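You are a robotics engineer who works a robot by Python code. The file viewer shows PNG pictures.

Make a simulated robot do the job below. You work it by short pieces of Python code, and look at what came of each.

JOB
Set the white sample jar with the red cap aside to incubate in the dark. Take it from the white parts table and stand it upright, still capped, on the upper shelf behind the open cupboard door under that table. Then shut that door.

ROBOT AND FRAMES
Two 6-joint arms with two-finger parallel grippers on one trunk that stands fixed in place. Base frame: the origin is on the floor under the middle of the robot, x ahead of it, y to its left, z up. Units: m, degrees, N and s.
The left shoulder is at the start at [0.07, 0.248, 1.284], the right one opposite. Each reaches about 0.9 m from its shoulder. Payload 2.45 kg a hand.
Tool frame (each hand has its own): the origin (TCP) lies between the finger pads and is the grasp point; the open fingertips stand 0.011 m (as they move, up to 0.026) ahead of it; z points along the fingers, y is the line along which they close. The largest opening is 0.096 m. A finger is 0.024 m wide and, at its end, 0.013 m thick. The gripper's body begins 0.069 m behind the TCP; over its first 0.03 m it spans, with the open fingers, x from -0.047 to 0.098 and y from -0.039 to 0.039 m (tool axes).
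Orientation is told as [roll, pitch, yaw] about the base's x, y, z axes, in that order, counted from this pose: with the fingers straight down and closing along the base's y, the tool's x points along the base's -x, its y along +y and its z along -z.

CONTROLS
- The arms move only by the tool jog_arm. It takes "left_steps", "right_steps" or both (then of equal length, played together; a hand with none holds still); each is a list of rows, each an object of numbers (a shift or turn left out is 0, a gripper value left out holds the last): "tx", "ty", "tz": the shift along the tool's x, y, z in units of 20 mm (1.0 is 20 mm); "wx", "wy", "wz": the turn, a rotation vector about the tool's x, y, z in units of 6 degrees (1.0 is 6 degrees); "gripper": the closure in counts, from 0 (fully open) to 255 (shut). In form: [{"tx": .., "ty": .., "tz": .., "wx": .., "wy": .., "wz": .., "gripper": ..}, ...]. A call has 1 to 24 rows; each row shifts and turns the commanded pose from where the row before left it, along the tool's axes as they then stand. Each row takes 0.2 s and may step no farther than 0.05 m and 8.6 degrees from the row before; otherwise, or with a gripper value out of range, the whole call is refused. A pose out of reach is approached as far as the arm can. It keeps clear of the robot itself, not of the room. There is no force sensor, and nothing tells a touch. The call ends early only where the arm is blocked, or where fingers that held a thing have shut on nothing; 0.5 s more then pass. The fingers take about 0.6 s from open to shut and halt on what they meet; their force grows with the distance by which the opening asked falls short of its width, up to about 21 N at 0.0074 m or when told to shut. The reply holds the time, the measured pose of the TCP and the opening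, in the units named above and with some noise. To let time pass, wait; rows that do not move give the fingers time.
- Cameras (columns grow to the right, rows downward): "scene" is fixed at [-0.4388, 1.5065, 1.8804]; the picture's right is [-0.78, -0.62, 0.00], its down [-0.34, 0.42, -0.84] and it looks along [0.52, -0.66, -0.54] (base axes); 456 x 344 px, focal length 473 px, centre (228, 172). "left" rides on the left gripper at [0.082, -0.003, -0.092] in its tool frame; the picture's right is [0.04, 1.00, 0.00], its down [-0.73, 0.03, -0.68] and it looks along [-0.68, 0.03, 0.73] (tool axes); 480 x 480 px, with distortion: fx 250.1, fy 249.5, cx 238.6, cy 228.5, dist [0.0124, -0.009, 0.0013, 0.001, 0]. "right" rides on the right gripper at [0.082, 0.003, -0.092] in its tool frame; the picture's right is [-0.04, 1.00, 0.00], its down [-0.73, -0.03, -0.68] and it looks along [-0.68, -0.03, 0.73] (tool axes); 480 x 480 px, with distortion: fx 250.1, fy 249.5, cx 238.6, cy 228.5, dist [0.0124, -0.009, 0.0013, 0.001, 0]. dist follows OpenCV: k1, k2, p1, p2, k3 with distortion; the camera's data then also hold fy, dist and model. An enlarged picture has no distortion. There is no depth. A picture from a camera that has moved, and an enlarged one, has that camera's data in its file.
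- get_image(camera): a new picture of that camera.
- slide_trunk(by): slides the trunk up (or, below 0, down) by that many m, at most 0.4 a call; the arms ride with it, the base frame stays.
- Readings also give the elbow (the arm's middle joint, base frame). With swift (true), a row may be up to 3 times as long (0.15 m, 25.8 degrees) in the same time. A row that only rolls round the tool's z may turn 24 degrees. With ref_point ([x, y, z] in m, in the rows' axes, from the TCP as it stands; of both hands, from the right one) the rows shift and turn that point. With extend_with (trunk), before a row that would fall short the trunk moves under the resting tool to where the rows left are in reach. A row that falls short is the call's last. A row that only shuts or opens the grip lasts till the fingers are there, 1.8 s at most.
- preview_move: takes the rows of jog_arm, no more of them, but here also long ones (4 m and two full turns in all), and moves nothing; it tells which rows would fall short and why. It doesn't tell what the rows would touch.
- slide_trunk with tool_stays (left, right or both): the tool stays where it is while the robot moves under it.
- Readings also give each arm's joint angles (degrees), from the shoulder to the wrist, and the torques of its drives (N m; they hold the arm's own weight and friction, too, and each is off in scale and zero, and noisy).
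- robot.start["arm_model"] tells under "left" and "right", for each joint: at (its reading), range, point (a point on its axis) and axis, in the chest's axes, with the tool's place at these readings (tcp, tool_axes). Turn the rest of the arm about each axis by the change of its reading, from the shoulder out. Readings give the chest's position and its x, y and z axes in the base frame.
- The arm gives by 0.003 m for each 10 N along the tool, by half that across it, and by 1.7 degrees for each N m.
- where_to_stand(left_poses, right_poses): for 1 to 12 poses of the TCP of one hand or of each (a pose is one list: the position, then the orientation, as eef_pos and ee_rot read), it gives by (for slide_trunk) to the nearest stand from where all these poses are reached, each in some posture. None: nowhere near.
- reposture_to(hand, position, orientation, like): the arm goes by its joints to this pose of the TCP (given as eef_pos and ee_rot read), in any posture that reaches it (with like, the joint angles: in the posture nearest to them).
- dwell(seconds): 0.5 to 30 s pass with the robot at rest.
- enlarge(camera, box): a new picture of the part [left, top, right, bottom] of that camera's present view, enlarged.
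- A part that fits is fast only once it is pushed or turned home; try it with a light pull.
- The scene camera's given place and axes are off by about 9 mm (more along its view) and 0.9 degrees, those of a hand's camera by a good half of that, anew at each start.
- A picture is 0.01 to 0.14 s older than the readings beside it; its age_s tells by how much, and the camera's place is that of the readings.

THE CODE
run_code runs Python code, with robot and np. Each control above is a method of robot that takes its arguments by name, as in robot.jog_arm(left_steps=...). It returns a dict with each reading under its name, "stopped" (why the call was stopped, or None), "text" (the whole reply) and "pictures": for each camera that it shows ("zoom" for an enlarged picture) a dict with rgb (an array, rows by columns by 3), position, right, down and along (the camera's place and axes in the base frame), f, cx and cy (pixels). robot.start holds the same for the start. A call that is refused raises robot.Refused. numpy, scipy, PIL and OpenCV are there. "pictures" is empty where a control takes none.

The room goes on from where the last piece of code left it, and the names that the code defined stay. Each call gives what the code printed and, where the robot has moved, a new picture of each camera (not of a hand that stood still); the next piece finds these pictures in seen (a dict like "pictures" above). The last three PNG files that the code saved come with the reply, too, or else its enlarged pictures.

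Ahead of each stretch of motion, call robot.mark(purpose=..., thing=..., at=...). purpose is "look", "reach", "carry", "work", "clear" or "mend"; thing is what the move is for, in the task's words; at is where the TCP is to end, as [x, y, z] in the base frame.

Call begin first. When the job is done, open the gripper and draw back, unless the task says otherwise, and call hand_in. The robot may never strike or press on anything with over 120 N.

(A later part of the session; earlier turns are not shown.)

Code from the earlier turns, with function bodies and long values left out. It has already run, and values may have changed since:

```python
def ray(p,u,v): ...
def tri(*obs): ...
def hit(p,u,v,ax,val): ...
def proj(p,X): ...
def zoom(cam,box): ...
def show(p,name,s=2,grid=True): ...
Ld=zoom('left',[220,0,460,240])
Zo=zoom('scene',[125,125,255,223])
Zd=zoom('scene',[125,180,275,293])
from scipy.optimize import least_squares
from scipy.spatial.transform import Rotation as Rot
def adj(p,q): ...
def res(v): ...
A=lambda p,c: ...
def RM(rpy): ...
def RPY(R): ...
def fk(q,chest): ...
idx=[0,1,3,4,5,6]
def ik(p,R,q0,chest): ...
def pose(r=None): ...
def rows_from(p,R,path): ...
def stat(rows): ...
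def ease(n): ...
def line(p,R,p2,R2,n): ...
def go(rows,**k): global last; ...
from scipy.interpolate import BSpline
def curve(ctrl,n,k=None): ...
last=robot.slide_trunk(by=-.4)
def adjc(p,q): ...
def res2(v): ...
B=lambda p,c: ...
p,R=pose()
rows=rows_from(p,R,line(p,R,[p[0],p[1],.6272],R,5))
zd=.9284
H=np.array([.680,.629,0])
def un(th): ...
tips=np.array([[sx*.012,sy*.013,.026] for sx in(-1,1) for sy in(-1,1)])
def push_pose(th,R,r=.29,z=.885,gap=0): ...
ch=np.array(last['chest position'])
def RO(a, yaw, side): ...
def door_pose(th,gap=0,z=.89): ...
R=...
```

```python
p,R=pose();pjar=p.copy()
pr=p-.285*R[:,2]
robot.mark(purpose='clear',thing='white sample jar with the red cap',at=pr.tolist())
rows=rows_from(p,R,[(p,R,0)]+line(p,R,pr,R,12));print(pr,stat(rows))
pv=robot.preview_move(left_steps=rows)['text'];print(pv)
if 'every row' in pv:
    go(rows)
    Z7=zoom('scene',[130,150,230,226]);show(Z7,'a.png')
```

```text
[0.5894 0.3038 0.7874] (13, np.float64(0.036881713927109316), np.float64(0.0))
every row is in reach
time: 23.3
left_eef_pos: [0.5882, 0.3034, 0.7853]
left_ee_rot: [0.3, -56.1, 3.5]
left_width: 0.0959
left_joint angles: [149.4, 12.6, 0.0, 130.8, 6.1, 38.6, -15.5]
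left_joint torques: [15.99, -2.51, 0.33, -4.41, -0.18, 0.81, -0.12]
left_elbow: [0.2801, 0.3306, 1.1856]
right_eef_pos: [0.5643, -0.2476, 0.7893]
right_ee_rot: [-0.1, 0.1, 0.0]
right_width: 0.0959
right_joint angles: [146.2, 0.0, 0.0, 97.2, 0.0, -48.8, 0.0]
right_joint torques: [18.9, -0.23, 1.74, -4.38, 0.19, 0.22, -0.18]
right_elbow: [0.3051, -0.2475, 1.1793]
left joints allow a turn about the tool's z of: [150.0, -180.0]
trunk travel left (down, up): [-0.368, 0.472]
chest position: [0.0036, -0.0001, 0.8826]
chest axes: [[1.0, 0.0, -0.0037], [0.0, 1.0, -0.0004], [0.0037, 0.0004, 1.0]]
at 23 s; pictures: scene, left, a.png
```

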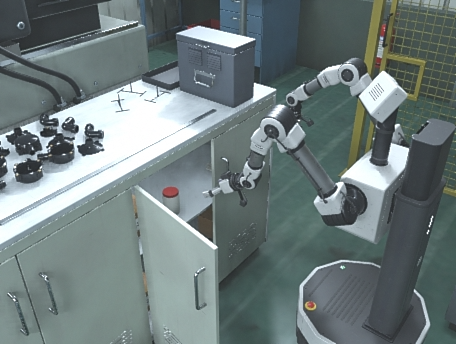

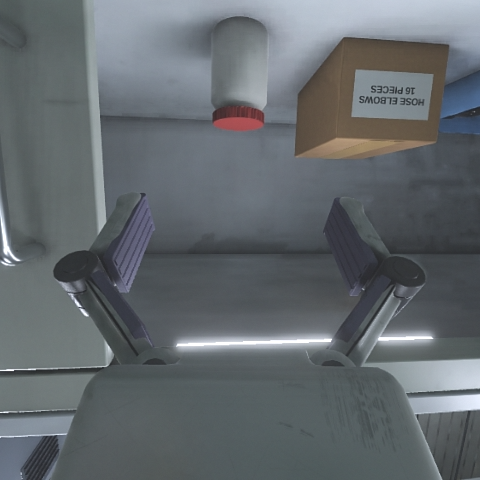

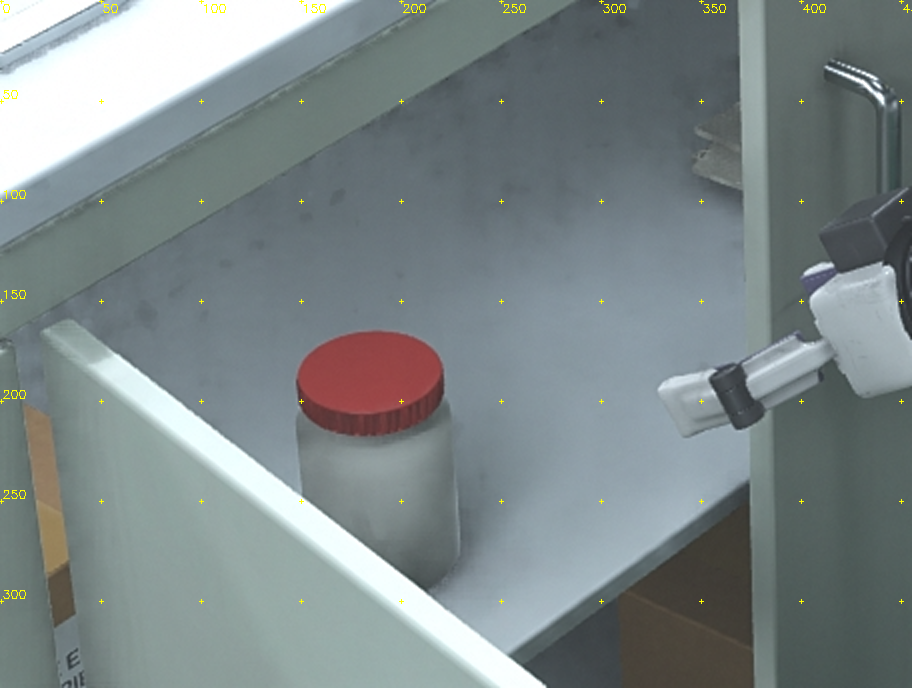

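```python
Lout=seen['left']
def door_pose(th,gap=0,z=.89):
    s=np.clip(1-th/100,0,1)
    R=RO(16+(38-16)*s**1.3,-75*(1-s)-3*s,-3-11*s)
    return push_pose(th,R,r=.20+.07*s**1.5,z=z,gap=gap),R
hand=np.array([[x,y,z] for x in(-.012,.012) for y in(-.013,.013) for z in(.026,)]+[[x,y,-.018] for x in(-.017,.017) for y in(-.03,.03)]+[[x,y,z] for x in(-.047,.11) for y in(-.04,.04) for z in(-.069,-.11)]+[[-.07,y,z] for y in(-.025,.025) for z in(-.1,-.14)])
def plan_transit(p,R,qs,chest,n=20):
    pe,Re=door_pose(100,.025,.89);qe,_=ik(pe,Re,[135,55,0,50,-25,-85,-110],chest)
    po,Ro_=door_pose(100,.012,.985);qo,_=ik(po,Ro_,qe,chest)
    qm=(qs+qo)/2;qm[0]+=9;qm[3]+=6
    ctrl=np.array([qs,qm,qo,qe]);t=[0,0,0,.72,1,1,1]
    Qs=BSpline(t,ctrl,2)(np.linspace(0,1,300));F=[fk(q,chest) for q in Qs]
    dl=[np.hypot(np.linalg.norm(F[i+1][0]-F[i][0])/.05,np.degrees(Rot.from_matrix(F[i][1].T@F[i+1][1]).magnitude())/8.6) for i in range(299)]
    L=np.r_[0,np.cumsum(dl)];L/=L[-1]
    v=np.minimum(1,np.minimum(np.arange(1,n+1)/3.5,np.arange(n,0,-1)/4.5));ss=np.cumsum(v)/v.sum()
    off=p-F[0][0];path=[]
    for s in ss:
        q=np.array([np.interp(s,L,Qs[:,j]) for j in range(7)]);pp,RR,_=fk(q,chest);pp=pp+off*(1-s)
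        W=pp+hand@RR.T
        path.append([pp,RR,None]);print(pp,q.round(0),'maxx',W[:,0].max().round(3),'minz',W[:,2].min().round(3),'n',((W-H)@un(100)[1]).min().round(3))
    return path
p,R=pose();ch=np.array(last['chest position']);DZ=.18
path=plan_transit(p+[0,0,DZ],R,np.array(last['left_joint angles']),ch+[0,0,DZ])
print(stat(rows_from(p+[0,0,DZ],R,path)))
q=np.array([135,55,0,50,-25,-85,-110.])
for th in range(100,-1,-10):
    pp,RR=door_pose(th);q,e=ik(pp,RR,q,ch+[0,0,DZ]);W=pp+hand@RR.T;d=(W-H)@un(th)[1];print(th,pp,q.round(0),round(e,2),d[4:8].min().round(3),d[8:].min().round(3))
```

```text
[0.5947 0.3049 0.9664] [149.  13.   0. 129.   6.  36. -18.] maxx 0.623 minz 0.914 n -0.405
[0.607  0.3089 0.9693] [150.  15.   0. 126.   4.  30. -22.] maxx 0.635 minz 0.92 n -0.39
[0.6235 0.3173 0.9747] [150.  18.   0. 120.   3.  22. -28.] maxx 0.653 minz 0.929 n -0.37
[0.6395 0.3309 0.9822] [150.  20.   0. 114.   1.  12. -35.] maxx 0.669 minz 0.942 n -0.353
[0.6518 0.3488 0.99  ] [149.  23.   0. 108.  -1.   3. -42.] maxx 0.682 minz 0.955 n -0.333
[0.6602 0.3707 0.9975] [149.  26.   0. 102.  -3.  -7. -49.] maxx 0.69 minz 0.968 n -0.31
[0.6645 0.3962 1.004 ] [149.  29.   0.  96.  -5. -16. -56.] maxx 0.694 minz 0.974 n -0.285
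[0.6646 0.4247 1.0093] [148.  31.   0.  90.  -7. -25. -62.] maxx 0.694 minz 0.979 n -0.258
[0.6605 0.4554 1.0131] [147.  34.   0.  84.  -8. -33. -69.] maxx 0.689 minz 0.982 n -0.228
[0.6522 0.4877 1.0154] [146.  36.   0.  78. -10. -42. -75.] maxx 0.68 minz 0.984 n -0.198
[0.6398 0.5208 1.0162] [145.  39.   0.  72. -12. -50. -81.] maxx 0.666 minz 0.985 n -0.169
[0.6235 0.5539 1.0158] [144.  41.   0.  66. -13. -58. -87.] maxx 0.652 minz 0.985 n -0.139
[0.6035 0.5864 1.0144] [142.  43.   0.  60. -15. -65. -93.] maxx 0.637 minz 0.984 n -0.11
[0.5798 0.6176 1.0124] [141.  46.   0.  54. -16. -73. -98.] maxx 0.617 minz 0.983 n -0.082
[0.5529 0.6471 1.0092] [ 139.   48.    0.   48.  -18.  -80. -104.] maxx 0.594 minz 0.98 n -0.055
[0.5249 0.6743 0.9973] [ 136.   50.    0.   43.  -19.  -86. -109.] maxx 0.57 minz 0.969 n -0.03
[0.5037 0.6945 0.9729] [ 132.   52.    0.   39.  -19.  -89. -114.] maxx 0.551 minz 0.944 n -0.011
[0.4941 0.705  0.9456] [ 129.   54.    0.   38.  -18.  -88. -117.] maxx 0.543 minz 0.917 n -0.002
[0.4907 0.7095 0.9253] [ 126.   55.    0.   38.  -17.  -87. -118.] maxx 0.54 minz 0.896 n 0.002
[0.4896 0.7111 0.915 ] [ 125.   55.    0.   38.  -16.  -86. -119.] maxx 0.539 minz 0.886 n 0.004
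(20, np.float64(0.04077404055105748), np.float64(7.224179016300564))
100 [0.4852 0.6865 0.915 ] [ 134.   57.    0.   51.  -24.  -81. -113.] 0.0 0.001 -0.021
90 [0.4766 0.652  0.9148] [145.  60.   0.  64. -31. -76. -97.] 0.0 0.003 -0.018
80 [0.4723 0.616  0.9145] [153.  63.   0.  75. -37. -72. -83.] 0.0 0.005 -0.014
70 [0.4733 0.5788 0.9142] [158.  66.   0.  83. -41. -68. -69.] 0.0 0.007 -0.009
60 [0.4804 0.5411 0.9138] [161.  67.   0.  91. -43. -62. -57.] 0.0 0.01 -0.004
50 [0.4939 0.5038 0.9133] [161.  65.   0.  97. -41. -54. -47.] 0.0 0.013 0.002
40 [0.5141 0.4681 0.9128] [158.  60.   0. 101. -37. -43. -41.] 0.0 0.015 0.008
30 [0.541  0.4352 0.9122] [153.  53.   0. 103. -27. -32. -38.] 0.0 0.018 0.013
20 [0.5727 0.4069 0.9115] [148.  45.   0. 104. -13. -22. -42.] 0.0 0.018 0.018
10 [0.6102 0.3835 0.9107] [143.  37.   0. 103.  12. -15. -55.] 0.0 0.018 0.021
0 [0.6528 0.3661 0.9099] [138.  30.   0.  99.  46. -12. -77.] 0.0 0.018 0.023
at 23 s; pictures: none, as the robot has not moved
```

```python
def plan_transit(p,R,qs,chest,n=20,dm=(10,14,0,38,-10,0,8)):
    pe,Re=door_pose(100,.025,.89);qe,_=ik(pe,Re,[135,55,0,50,-25,-85,-110],chest)
    po,Ro_=door_pose(100,.018,.99);qo,_=ik(po,Ro_,qe,chest)
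    qm=(qs+qo)/2+dm
    ctrl=np.array([qs,qm,qo,qe]);t=[0,0,0,.75,1,1,1]
    Qs=BSpline(t,ctrl,2)(np.linspace(0,1,300));F=[fk(q,chest) for q in Qs]
    dl=[np.hypot(np.linalg.norm(F[i+1][0]-F[i][0])/.05,np.degrees(Rot.from_matrix(F[i][1].T@F[i+1][1]).magnitude())/8.6) for i in range(299)]
    L=np.r_[0,np.cumsum(dl)];L/=L[-1]
    v=np.minimum(1,np.minimum(np.arange(1,n+1)/3,np.arange(n,0,-1)/6));ss=np.cumsum(v)/v.sum()
    off=p-F[0][0];path=[]
    for s in ss:
        q=np.array([np.interp(s,L,Qs[:,j]) for j in range(7)]);pp,RR,_=fk(q,chest);pp=pp+off*(1-s)
        W=pp+hand@RR.T
        path.append([pp,RR,None]);print(pp,q.round(0),'maxx',W[:,0].max().round(3),'minz',W[:,2].min().round(3),'n',((W[:8]-H)@un(100)[1]).min().round(3))
    return path
path=plan_transit(p+[0,0,DZ],R,np.array(last['left_joint angles']),ch+[0,0,DZ])
print(stat(rows_from(p+[0,0,DZ],R,path)))
```

```text
[0.5861 0.3035 0.9598] [149.  14.   0. 130.   5.  36. -17.] maxx 0.615 minz 0.91 n -0.371
[0.5819 0.3039 0.9496] [150.  17.   0. 129.   3.  30. -21.] maxx 0.61 minz 0.908 n -0.37
[0.5758 0.3056 0.9364] [149.  21.   0. 127.   1.  21. -26.] maxx 0.604 minz 0.907 n -0.368
[0.5704 0.3101 0.9258] [149.  25.   0. 124.  -2.  12. -32.] maxx 0.599 minz 0.898 n -0.363
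[0.566  0.3187 0.9176] [149.  28.   0. 121.  -4.   3. -39.] maxx 0.594 minz 0.889 n -0.355
[0.563  0.3328 0.9116] [148.  32.   0. 116.  -7.  -6. -45.] maxx 0.59 minz 0.883 n -0.341
[0.5612 0.353  0.9076] [148.  36.   0. 111.  -9. -16. -52.] maxx 0.59 minz 0.879 n -0.321
[0.5603 0.3792 0.9053] [147.  39.   0. 106. -11. -25. -58.] maxx 0.596 minz 0.876 n -0.295
[0.5596 0.4107 0.905 ] [146.  41.   0.  99. -13. -35. -65.] maxx 0.6 minz 0.876 n -0.263
[0.5583 0.4464 0.9069] [145.  44.   0.  92. -14. -43. -72.] maxx 0.602 minz 0.878 n -0.227
[0.5556 0.4853 0.9114] [143.  46.   0.  85. -16. -52. -78.] maxx 0.602 minz 0.882 n -0.189
[0.5511 0.5261 0.9193] [142.  47.   0.  77. -17. -60. -85.] maxx 0.6 minz 0.89 n -0.149
[0.5443 0.5677 0.931 ] [140.  49.   0.  69. -17. -68. -91.] maxx 0.594 minz 0.902 n -0.109
[0.535  0.6087 0.9473] [138.  50.   0.  59. -18. -76. -98.] maxx 0.585 minz 0.918 n -0.069
[0.5229 0.6477 0.968 ] [ 136.   50.    0.   50.  -18.  -84. -105.] maxx 0.573 minz 0.939 n -0.033
[0.5077 0.6805 0.9783] [ 133.   51.    0.   41.  -18.  -90. -111.] maxx 0.557 minz 0.949 n -0.002
[0.4961 0.7019 0.962 ] [ 129.   53.    0.   37.  -18.  -91. -116.] maxx 0.545 minz 0.933 n 0.017
[0.4921 0.7087 0.9392] [ 127.   54.    0.   37.  -17.  -89. -118.] maxx 0.541 minz 0.91 n 0.023
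[0.4903 0.7107 0.9231] [ 126.   55.    0.   38.  -16.  -87. -119.] maxx 0.539 minz 0.894 n 0.025
[0.4896 0.7111 0.915 ] [ 125.   55.    0.   38.  -16.  -86. -119.] maxx 0.539 minz 0.886 n 0.025
(20, np.float64(0.04584463231684305), np.float64(8.134120056997174))
at 23 s; pictures: none, as the robot has not moved
```

```python
def plan_transit(p,R,qs,chest,n=22):
    pe,Re=door_pose(100,.025,.89);qe,_=ik(pe,Re,[135,55,0,50,-25,-85,-110],chest)
    off=p-fk(qs,chest)[0]
    ctrl=np.array([p-off,[.55,.45,1.01],[.495,.715,1.02],pe])
    C=BSpline([0,0,0,.5,1,1,1],ctrl,2)(np.linspace(0,1,100));La=np.r_[0,np.cumsum(np.linalg.norm(np.diff(C,axis=0),axis=1))];La/=La[-1]
    Qs=[];q=qs.copy()
    for c,s in zip(C,La):
        w=1-(1-s)**1.6;q=q.copy();q[4:]=qs[4:]+(qe[4:]-qs[4:])*w
        def f(v):
            qq=q.copy();qq[[0,1,3]]=v;return fk(qq,chest)[0]-c
        q[[0,1,3]]=least_squares(f,q[[0,1,3]]).x;Qs.append(q)
    Qs=np.array(Qs);F=[fk(q,chest) for q in Qs]
    dl=[np.hypot(np.linalg.norm(F[i+1][0]-F[i][0])/.05,np.degrees(Rot.from_matrix(F[i][1].T@F[i+1][1]).magnitude())/8.6) for i in range(99)]
    L=np.r_[0,np.cumsum(dl)];L/=L[-1]
    v=np.minimum(1,np.minimum(np.arange(1,n+1)/3,np.arange(n,0,-1)/6));ss=np.cumsum(v)/v.sum()
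    path=[]
    for s in ss:
        q=np.array([np.interp(s,L,Qs[:,j]) for j in range(7)]);pp,RR,_=fk(q,chest);pp=pp+off*(1-s)
        W=pp+hand@RR.T
        path.append([pp,RR,None]);print(pp,q.round(0),'maxx',W[:,0].max().round(3),'minz',W[:,2].min().round(3),'n',((W[:8]-H)@un(100)[1]).min().round(3))
    return path
path=plan_transit(p+[0,0,DZ],R,np.array(last['left_joint angles']),ch+[0,0,DZ])
print(stat(rows_from(p+[0,0,DZ],R,path)))
```

```text
[0.5859 0.3133 0.9681] [151.  18.   0. 130.   5.  34. -19.] maxx 0.615 minz 0.917 n -0.362
[0.5815 0.3313 0.9732] [154.  28.   0. 128.   4.  27. -25.] maxx 0.609 minz 0.923 n -0.344
[0.5759 0.3544 0.9793] [158.  42.   0. 126.   2.  17. -33.] maxx 0.605 minz 0.924 n -0.321
[0.5713 0.3735 0.984 ] [162.  56.   0. 123.   1.   9. -40.] maxx 0.601 minz 0.918 n -0.301
[0.5678 0.3883 0.9875] [165.  69.   0. 121.  -0.   4. -44.] maxx 0.598 minz 0.909 n -0.285
[0.5655 0.3972 0.9896] [169.  80.   0. 119.  -1.   0. -47.] maxx 0.596 minz 0.9 n -0.275
[0.5665 0.4049 0.9911] [172.  90.   0. 117.  -1.  -3. -50.] maxx 0.598 minz 0.892 n -0.266
[0.5708 0.4238 0.9945] [172.  89.   0. 112.  -3. -12. -57.] maxx 0.602 minz 0.891 n -0.247
[0.5726 0.4449 0.9979] [173.  88.   0. 106.  -4. -20. -64.] maxx 0.604 minz 0.892 n -0.226
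[0.5719 0.4686 1.0013] [173.  88.   0. 101.  -6. -28. -70.] maxx 0.603 minz 0.898 n -0.202
[0.5683 0.495  1.0046] [173.  86.   0.  95.  -7. -36. -77.] maxx 0.599 minz 0.906 n -0.176
[0.5615 0.5243 1.0079] [174.  86.   0.  89.  -9. -44. -84.] maxx 0.591 minz 0.917 n -0.15
[0.5511 0.5566 1.0108] [174.  85.   0.  82. -10. -52. -90.] maxx 0.58 minz 0.92 n -0.121
[0.5363 0.5921 1.0131] [174.  84.   0.  75. -12. -60. -97.] maxx 0.564 minz 0.925 n -0.09
[0.5162 0.6308 1.0118] [ 174.   84.    0.   67.  -13.  -68. -104.] maxx 0.543 minz 0.928 n -0.055
[0.5098 0.6449 1.0093] [ 179.   90.    0.   64.  -14.  -71. -106.] maxx 0.538 minz 0.912 n -0.043
[0.5049 0.6652 1.0021] [ 186.   97.    0.   58.  -14.  -75. -110.] maxx 0.535 minz 0.891 n -0.023
[0.4991 0.6878 0.9865] [ 191.  103.    0.   51.  -15.  -79. -113.] maxx 0.53 minz 0.866 n -0.001
[0.4943 0.7033 0.9638] [ 194.  107.    0.   45.  -16.  -83. -116.] maxx 0.525 minz 0.836 n 0.014
[0.4915 0.7099 0.9406] [ 196.  110.    0.   41.  -16.  -85. -118.] maxx 0.523 minz 0.809 n 0.02
[0.4901 0.7113 0.9235] [ 196.  112.    0.   39.  -16.  -86. -119.] maxx 0.521 minz 0.79 n 0.022
[0.4896 0.7111 0.915 ] [ 196.  113.    0.   38.  -16.  -86. -119.] maxx 0.521 minz 0.781 n 0.022
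(22, np.float64(0.043596043084804185), np.float64(9.907676360706507))
at 23 s; pictures: none, as the robot has not moved
```

```python
def plan_transit(p,R,qs,chest,n=22):
    pe,Re=door_pose(100,.025,.89);qe,_=ik(pe,Re,[135,55,0,50,-25,-85,-110],chest)
    off=p-fk(qs,chest)[0]
    kn=[0,0,0,0,.4,.75,1,1,1,1];g=np.array([np.mean(kn[i+1:i+4]) for i in range(6)])
    base=qs+np.outer(g,qe-qs);T=np.linspace(0,1,41)
    def mk(v):
        c=base.copy();c[np.ix_(range(1,5),idx)]+=v.reshape(4,6);return BSpline(kn,c,3)
    def f(v):
        Qs=mk(v)(T);r=list((np.diff(Qs,2,axis=0)*1.5).ravel())+list(v*.01);P=[]
        for q in Qs:
            pp,RR,_=fk(q,chest);W=pp+hand@RR.T;P.append(pp)
            nn=(W-H)@un(100)[1];dd=np.hypot(np.maximum(0,np.abs(nn+.009)-.009),np.maximum(0,W[:,2]-.93)*.55)+np.minimum(0,W[:,2]-.93)*(np.abs(nn+.009)<.03)
            r+=[max(0,W[:,0].max()-.622)*300,max(0,.024-dd.min())*600,max(0,q[0]-160),max(0,q[1]-66),max(0,32-q[3]),(max(0,.965+(pp[1]-.3)*.09-pp[2])*100 if pp[1]<.67 else 0)]
        return np.r_[r,(np.diff(P,axis=0)*20).ravel()]
    v0=np.zeros((4,6));v0[:,0]=[4,10,12,8]
    sp=mk(least_squares(f,v0.ravel(),max_nfev=30).x)
    Qs=sp(np.linspace(0,1,100));F=[fk(q,chest) for q in Qs]
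    dl=[np.hypot(np.linalg.norm(F[i+1][0]-F[i][0])/.05,np.degrees(Rot.from_matrix(F[i][1].T@F[i+1][1]).magnitude())/8.6) for i in range(99)]
    L=np.r_[0,np.cumsum(dl)];L/=L[-1]
    v=np.minimum(1,np.minimum(np.arange(1,n+1)/3,np.arange(n,0,-1)/6));ss=np.cumsum(v)/v.sum()
    path=[]
    for s in ss:
        q=np.array([np.interp(s,L,Qs[:,j]) for j in range(7)]);pp,RR,_=fk(q,chest);pp=pp+off*(1-s)
        W=pp+hand@RR.T
        path.append([pp,RR,None]);print(pp,q.round(0),'maxx',W[:,0].max().round(3),'minz',W[:,2].min().round(3),'n',((W[:8]-H)@un(100)[1]).min().round(3))
    return path
p,R=pose()
path=plan_transit(p+[0,0,DZ],R,np.array(last['left_joint angles']),ch+[0,0,DZ])
print(stat(rows_from(p+[0,0,DZ],R,path)))
```

```text
[0.5913 0.3076 0.9656] [150.  15.   0. 129.   5.  34. -17.] maxx 0.62 minz 0.916 n -0.367
[0.5949 0.3158 0.9658] [151.  20.   0. 126.   4.  26. -21.] maxx 0.623 minz 0.922 n -0.357
[0.596  0.3281 0.9659] [153.  26.   0. 122.   2.  14. -26.] maxx 0.624 minz 0.93 n -0.343
[0.5944 0.3423 0.9672] [154.  32.   0. 117.   0.   3. -32.] maxx 0.623 minz 0.936 n -0.327
[0.5922 0.361  0.9705] [154.  38.   0. 112.  -2.  -8. -38.] maxx 0.62 minz 0.941 n -0.306
[0.5912 0.3861 0.9763] [155.  43.   0. 107.  -4. -19. -44.] maxx 0.619 minz 0.947 n -0.279
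[0.5925 0.4167 0.9844] [155.  47.   0. 101.  -6. -27. -49.] maxx 0.621 minz 0.955 n -0.249
[0.5945 0.4502 0.9936] [156.  49.   0.  94.  -7. -35. -55.] maxx 0.623 minz 0.965 n -0.216
[0.5954 0.4849 1.0021] [155.  51.   0.  88.  -9. -41. -60.] maxx 0.624 minz 0.974 n -0.182
[0.5946 0.5201 1.0092] [155.  53.   0.  82. -10. -46. -65.] maxx 0.623 minz 0.981 n -0.149
[0.5914 0.555  1.0143] [154.  54.   0.  76. -11. -51. -71.] maxx 0.62 minz 0.986 n -0.116
[0.5858 0.589  1.0167] [152.  55.   0.  70. -12. -56. -76.] maxx 0.614 minz 0.988 n -0.084
[0.5779 0.6211 1.0158] [150.  55.   0.  64. -13. -61. -82.] maxx 0.606 minz 0.986 n -0.054
[0.5679 0.6498 1.0107] [148.  55.   0.  58. -14. -66. -89.] maxx 0.595 minz 0.981 n -0.028
[0.5562 0.6734 1.0008] [144.  55.   0.  52. -15. -70. -95.] maxx 0.583 minz 0.97 n -0.007
[0.5431 0.6908 0.9861] [ 140.   55.    0.   48.  -15.  -74. -101.] maxx 0.575 minz 0.956 n 0.009
[0.5291 0.7021 0.9678] [ 136.   55.    0.   44.  -16.  -78. -107.] maxx 0.566 minz 0.938 n 0.019
[0.5166 0.7076 0.9508] [ 132.   55.    0.   42.  -16.  -81. -111.] maxx 0.558 minz 0.922 n 0.024
[0.5062 0.71   0.9366] [ 129.   55.    0.   40.  -16.  -83. -115.] maxx 0.55 minz 0.908 n 0.025
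[0.498  0.7109 0.9258] [ 127.   55.    0.   39.  -16.  -84. -117.] maxx 0.545 minz 0.897 n 0.026
[0.4924 0.7111 0.9185] [ 126.   55.    0.   39.  -16.  -85. -118.] maxx 0.541 minz 0.89 n 0.025
[0.4896 0.7111 0.915 ] [ 125.   55.    0.   38.  -16.  -86. -119.] maxx 0.539 minz 0.886 n 0.025
(22, np.float64(0.03586425376021292), np.float64(7.202257798789319))
at 23 s; pictures: none, as the robot has not moved
```

```python
robot.mark(purpose='reach',thing='open cupboard door',at=path[-1][0].tolist())
last=robot.slide_trunk(by=DZ);print(last['left_eef_pos'],last['left_joint angles'],last['stopped'])
p,R=pose()
for i,it in enumerate(path): it[2]=min(255,64*(i+1))
rows=rows_from(p,R,path);print(stat(rows))
pv=robot.preview_move(left_steps=rows)['text'];print(pv)
if 'every row' in pv and not last['stopped']:
    go(rows)
    Z8=zoom('scene',[90,130,240,243]);show(Z8,'a.png')
```

```text
[0.5901, 0.3038, 0.9657] [149.3, 12.7, 0.0, 130.8, 6.1, 38.7, -15.5] None
(22, np.float64(0.03586425376021292), np.float64(7.202257798789319))
every row is in reach
time: 31.4
left_eef_pos: [0.4886, 0.7106, 0.9127]
left_ee_rot: [-3.1, -16.3, -74.9]
left_width: 0.0
left_joint angles: [129.2, 56.0, 0.0, 42.8, -19.3, -84.1, -117.1]
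left_joint torques: [15.99, -11.77, 0.92, -6.59, 0.16, -0.27, -0.08]
left_elbow: [0.2516, 0.5606, 1.1724]
right_eef_pos: [0.5637, -0.2455, 0.9702]
right_ee_rot: [-0.1, 0.1, 0.0]
right_width: 0.0959
right_joint angles: [146.2, 0.1, 0.0, 97.4, -0.1, -48.7, 0.0]
right_joint torques: [18.56, -0.05, 1.97, -4.92, 0.12, 0.14, -0.12]
right_elbow: [0.3052, -0.249, 1.3596]
left joints allow a turn about the tool's z of: [50.0, -290.0]
trunk travel left (down, up): [-0.548, 0.292]
chest position: [0.0046, 0.0019, 1.064]
chest axes: [[1.0, 0.0, -0.0037], [0.0, 1.0, -0.002], [0.0037, 0.002, 1.0]]
at 31 s; pictures: scene, right, left, a.png
```

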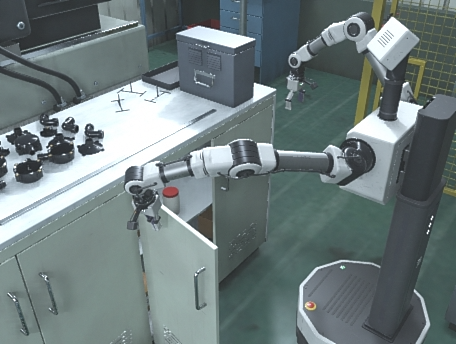

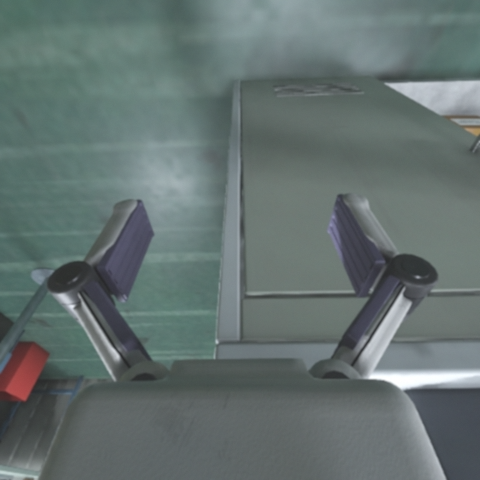

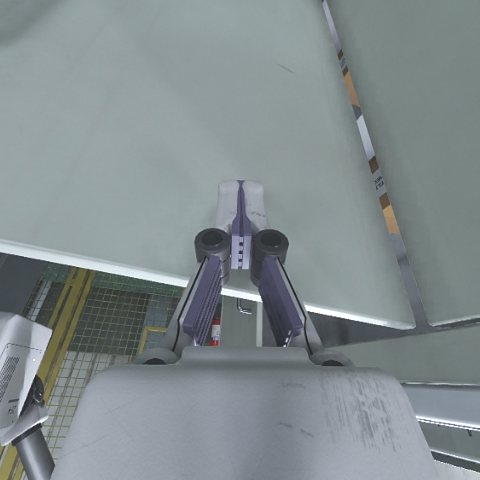

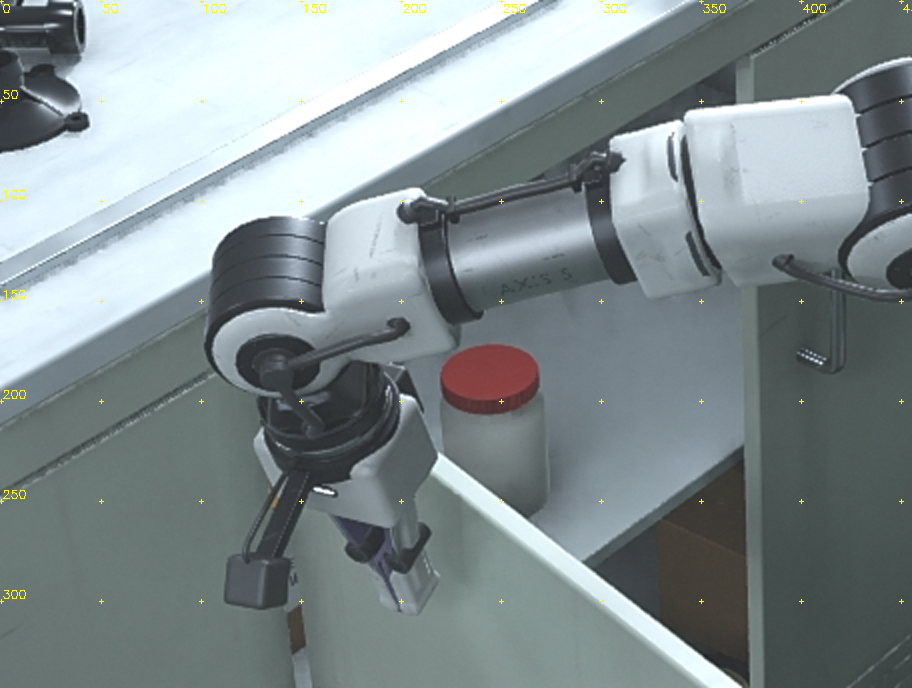

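```python
Lh=seen['left']
for uv in((0,241),(180,278),(410,324),(432,323),(479,316)): print(hit(B(Lh,1),*uv,2,.928))
p,R=pose()
path=[]
for s in ease(24):
    th=107+(4-107)*s
    path.append(door_pose(100,(th-100)/7*.025) if th>100 else door_pose(th))
rows=rows_from(p,R,path);print(stat(rows))
pv=robot.preview_move(left_steps=rows)['text'];print(pv)
robot.mark(purpose='work',thing='open cupboard door',at=door_pose(0)[0].tolist())
if 'every row' in pv:
    go(rows)
    Z9=zoom('scene',[120,110,250,208]);show(Z9,'a.png')
```

```text
[0.3747 0.6779 0.928 ]
[0.4639 0.6604 0.928 ]
[0.675  0.6247 0.928 ]
[0.6856 0.6374 0.928 ]
[0.6902 0.6728 0.928 ]
(24, np.float64(0.02708141356493087), np.float64(4.835475584490661))
every row is in reach
time: 37.5
left_eef_pos: [0.6339, 0.3727, 0.9084]
left_ee_rot: [-13.3, -36.9, -5.8]
left_width: 0.0
left_joint angles: [141.2, 32.6, 0.0, 102.5, 33.4, -11.1, -69.4]
left_joint torques: [18.05, -7.06, 0.35, -5.4, 0.11, -0.21, 0.0]
left_elbow: [0.2936, 0.4549, 1.2918]
right_eef_pos: [0.5636, -0.2456, 0.9702]
right_ee_rot: [-0.1, 0.1, 0.0]
right_width: 0.0959
right_joint angles: [146.3, -0.1, 0.0, 97.5, 0.0, -48.7, 0.0]
right_joint torques: [18.31, 0.19, 1.37, -4.81, 0.15, 0.16, -0.13]
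right_elbow: [0.3041, -0.2464, 1.3603]
left joints allow a turn about the tool's z of: [100.0, -240.0]
trunk travel left (down, up): [-0.548, 0.292]
chest position: [0.0039, 0.0012, 1.0651]
chest axes: [[1.0, 0.0, -0.0039], [0.0, 1.0, -0.001], [0.0039, 0.001, 1.0]]
at 38 s; pictures: scene, left, a.png
```

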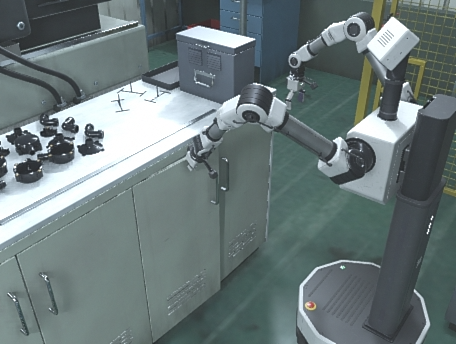

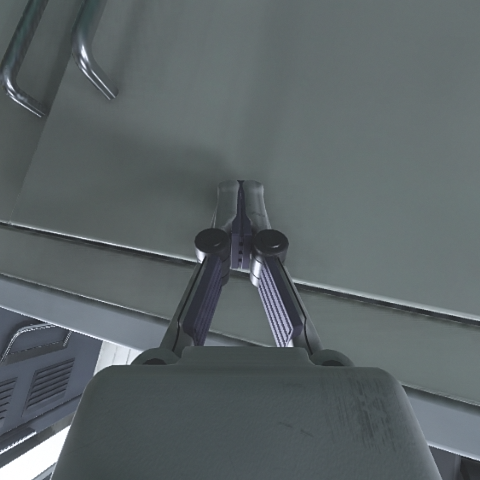

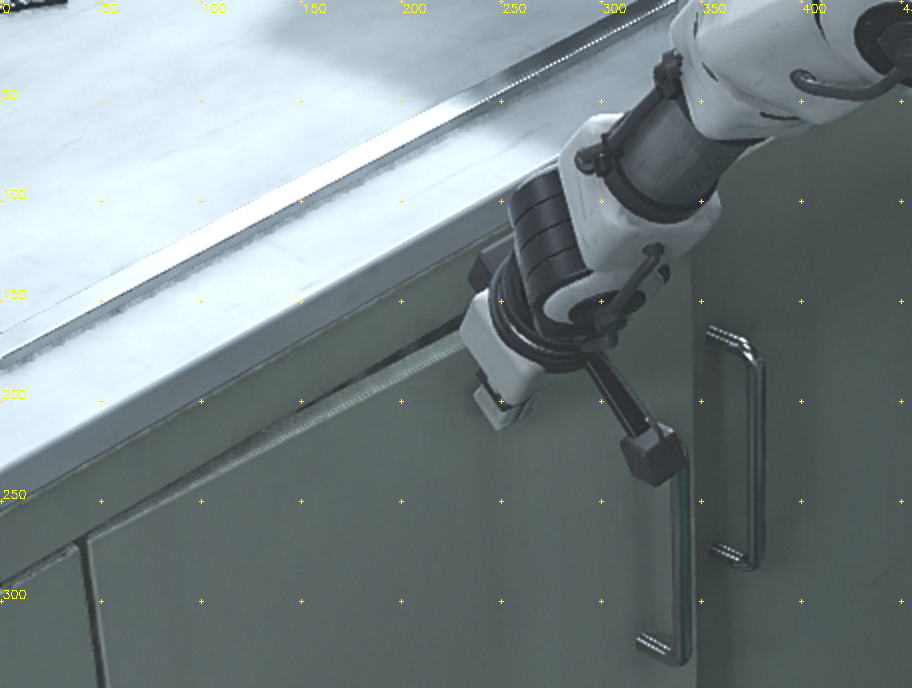

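```python
L9=zoom('left',[0,30,240,270]);show(L9,'a.png')
L9f=seen['left']
print('door top',hit(B(Z9,0),45,269.5,2,.9284),hit(B(Z9,0),232,173,2,.9284),'neighbour',hit(B(Z9,0),38,272.5,2,.9284))
print('handle low feet',hit(B(Z9,0),319,320,2,.658),hit(B(Z9,0),355.5,274,2,.658))
print('left cam feet',hit(B(L9f,1),112,97,2,.819),hit(B(L9f,1),43,116,2,.819))
print('left cam top',hit(B(L9f,1),10,221,2,.9284),hit(B(L9f,1),190,260,2,.9284),hit(B(L9f,1),470,320,2,.9284))
p,R=pose();print('tip',(p+tips@R.T)[:,0].max())
```

```text
door top [0.6813 0.6334 0.9284] [0.6612 0.3782 0.9284] neighbour [0.6828 0.6414 0.9284]
handle low feet [0.652  0.2486 0.658 ] [0.6796 0.1427 0.658 ]
left cam feet [0.6559 0.2438 0.819 ] [0.6868 0.1345 0.819 ]
left cam top [0.6879 0.1397 0.9284] [1.2191 0.0936 0.9284] [-0.4135 -0.1192  0.9284]
tip 0.6610220409157932
at 38 s; pictures: a.png
```

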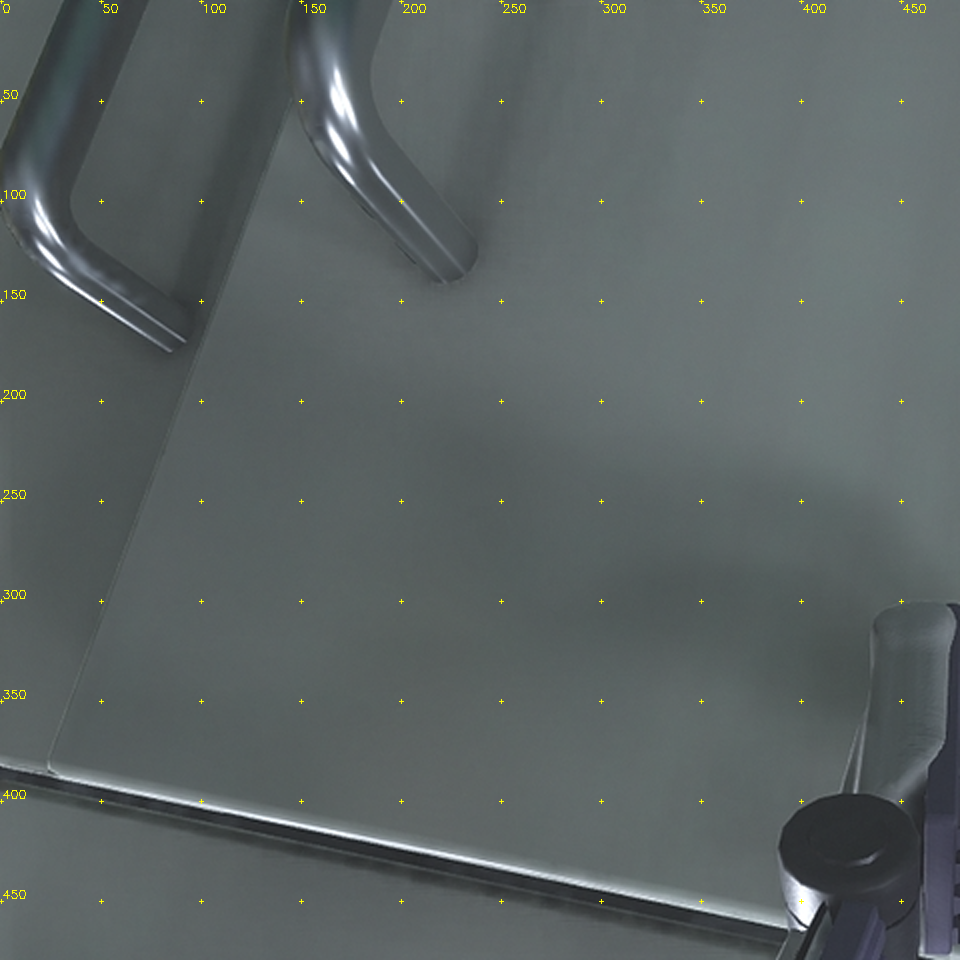

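```python
p,R=pose()
rows=rows_from(p,R,line(p,R,p+[.021,-.001,0],R,6));go(rows)
Z10=zoom('scene',[120,110,250,208]);show(Z10,'a.png')
L10=zoom('left',[0,30,240,270]);show(L10,'b.png')
```

```text
time: 39.0
left_eef_pos: [0.6535, 0.3708, 0.9107]
left_ee_rot: [-13.3, -36.7, -5.9]
left_width: 0.0
left_joint angles: [138.7, 30.0, 0.0, 98.1, 35.8, -14.0, -69.5]
left_joint torques: [20.13, -7.23, 0.95, -7.63, 0.26, 0.11, -0.17]
left_elbow: [0.3061, 0.4374, 1.2886]
right_eef_pos: [0.5633, -0.2454, 0.9704]
right_ee_rot: [-0.1, 0.1, 0.0]
right_width: 0.0959
right_joint angles: [146.3, -0.1, 0.0, 97.5, 0.0, -48.7, 0.0]
right_joint torques: [17.97, 0.05, 1.66, -4.95, 0.17, 0.06, -0.17]
right_elbow: [0.3041, -0.2464, 1.3603]
left joints allow a turn about the tool's z of: [100.0, -240.0]
trunk travel left (down, up): [-0.548, 0.292]
chest position: [0.0037, 0.0012, 1.0651]
chest axes: [[1.0, 0.0002, -0.0037], [-0.0002, 1.0, -0.0011], [0.0037, 0.0011, 1.0]]
at 39 s; pictures: scene, left, a.png, b.png
```

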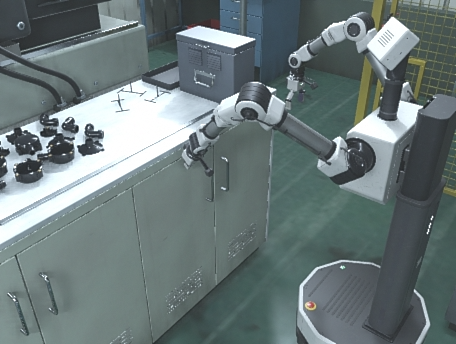

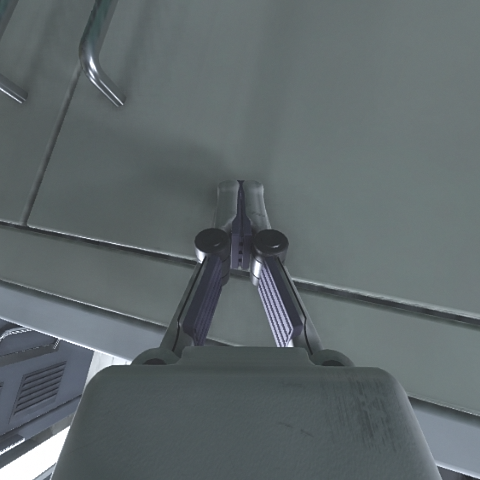

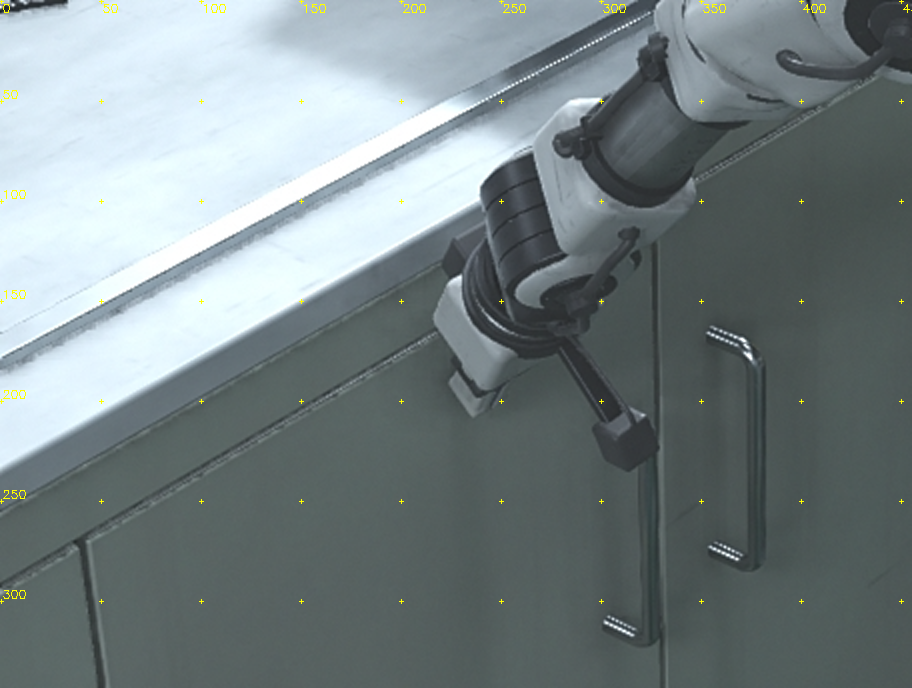

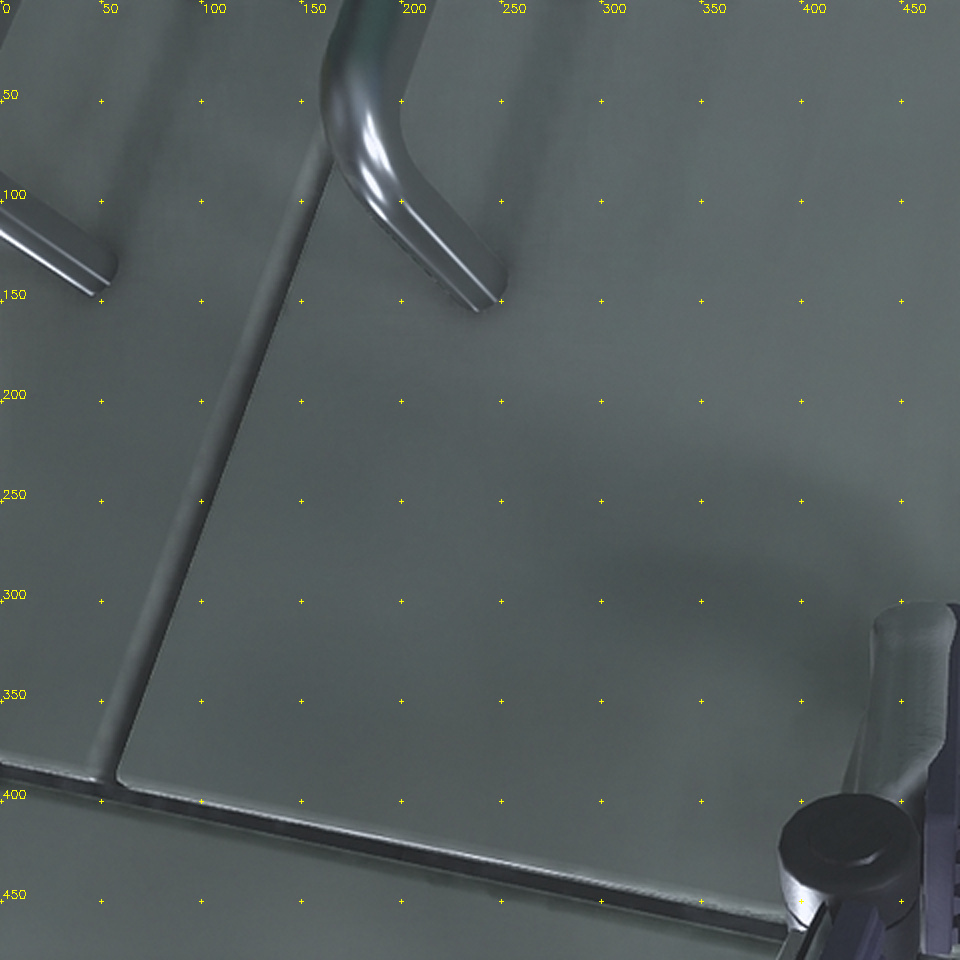

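```python
print('handle low feet',hit(B(Z10,0),302,311,2,.658),hit(B(Z10,0),355,274,2,.658))
print('left cam feet',hit(B(L10,1),242,154,2,.825),hit(B(L10,1),49,146,2,.825))
print('door top',hit(B(Z10,0),45,269.5,2,.9284),hit(B(Z10,0),219,168,2,.9284),hit(B(Z10,0),350,91.5,2,.9284))
p,R=pose();pe=p+np.array([-.085,.02,.05])
q,e=ik(pe,R,last['left_joint angles'],np.array(last['chest position']));print(q)
pe=p+np.array([-.09,.0,.0]);print(ik(pe,R,last['left_joint angles'],np.array(last['chest position'])))
```

```text
handle low feet [0.6808 0.2472 0.658 ] [0.6801 0.1431 0.658 ]
left cam feet [0.679  0.2496 0.825 ] [0.6787 0.1464 0.825 ]
door top [0.6813 0.6334 0.9284] [0.6797 0.3792 0.9284] [0.6784 0.1513 0.9284]
[156.7629  44.8711   0.     112.1424 -35.2877 -14.7236  -8.0677]
(array([149.8021,  42.9177,   0.    , 115.8111, -44.9253,  -4.6941,   1.491 ]), np.float64(7.828590287529035e-05))
at 39 s; pictures: none, as the robot has not moved
```

```python
p,R=pose();qs=np.array(last['left_joint angles']);ch=np.array(last['chest position'])
off=p-fk(qs,ch)[0];dq=np.array([14,4,0,17,-8,-6,8.])
path=[]
for i,s in enumerate(ease(8)):
    pp,RR,_=fk(qs+dq*s,ch);path.append((pp+off,RR,[255,255,200,140,80,20,0,0][i]))
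pe=path[-1][0];print(pe,RPY(path[-1][1]))
rows=rows_from(p,R,path);print(stat(rows))
pv=robot.preview_move(left_steps=rows)['text'];print(pv)
if 'every row' in pv and pe[0]<p[0]-.07 and all(np.diff([x[0][0] for x in path])<0):
    robot.mark(purpose='clear',thing='cupboard door',at=pe.tolist())
    go(rows)
    Z11=zoom('scene',[120,110,250,208]);show(Z11,'a.png')
```

```text
[0.5541 0.296  0.9585] [-26.923  -33.0118  -6.9533]
(8, np.float64(0.02589585475485934), np.float64(2.857858045484835))
every row is in reach
time: 41.1
left_eef_pos: [0.5569, 0.2959, 0.9569]
left_ee_rot: [-27.2, -33.2, -7.0]
left_width: 0.0959
left_joint angles: [152.3, 34.0, 0.0, 114.9, 29.3, -20.1, -63.3]
left_joint torques: [14.83, -7.08, 0.72, -4.11, 0.21, -0.18, -0.12]
left_elbow: [0.2441, 0.4583, 1.3259]
right_eef_pos: [0.5638, -0.2457, 0.9701]
right_ee_rot: [-0.1, 0.1, 0.0]
right_width: 0.0959
right_joint angles: [146.2, -0.1, 0.0, 97.4, 0.0, -48.7, 0.0]
right_joint torques: [18.36, 0.3, 1.48, -4.18, 0.12, 0.2, -0.18]
right_elbow: [0.3034, -0.2485, 1.3602]
left joints allow a turn about the tool's z of: [110.0, -230.0]
trunk travel left (down, up): [-0.548, 0.292]
chest position: [0.0038, 0.0011, 1.0651]
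chest axes: [[1.0, 0.0, -0.0037], [0.0, 1.0, -0.0009], [0.0037, 0.0009, 1.0]]
at 41 s; pictures: scene, left, a.png
```

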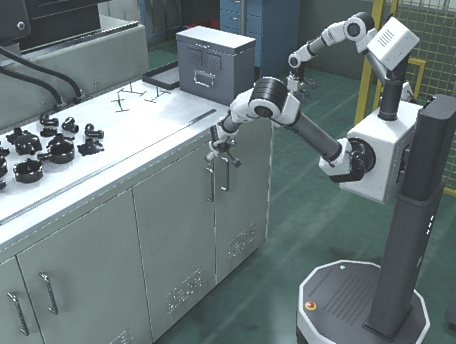

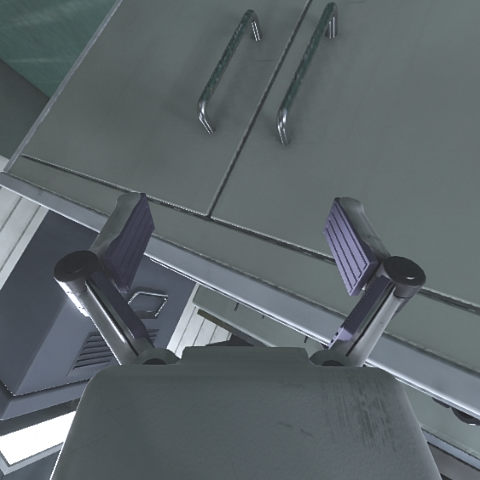

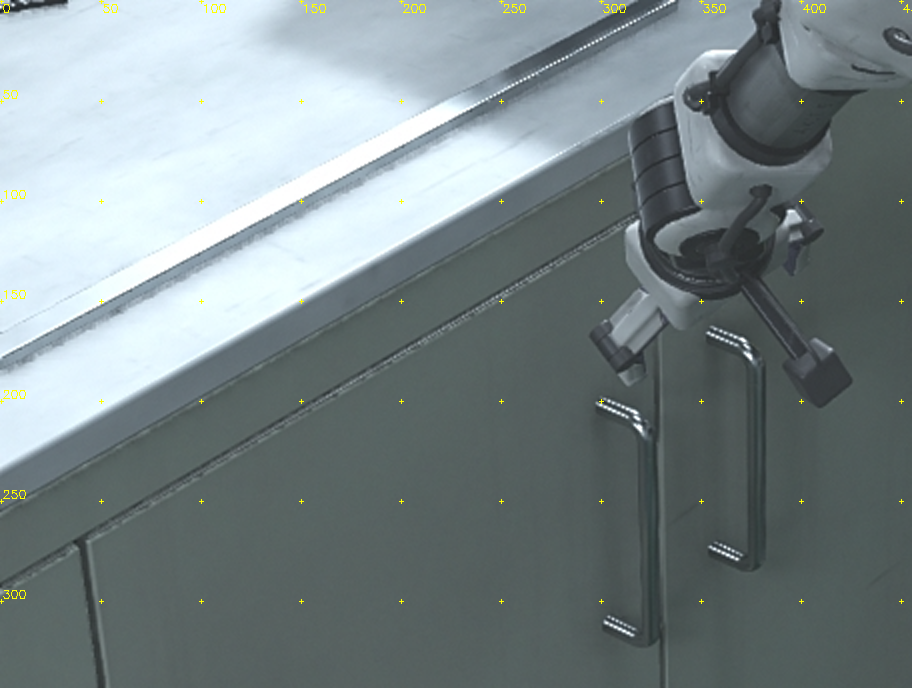

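Request:
hand_in()

```text
Handed in.
```

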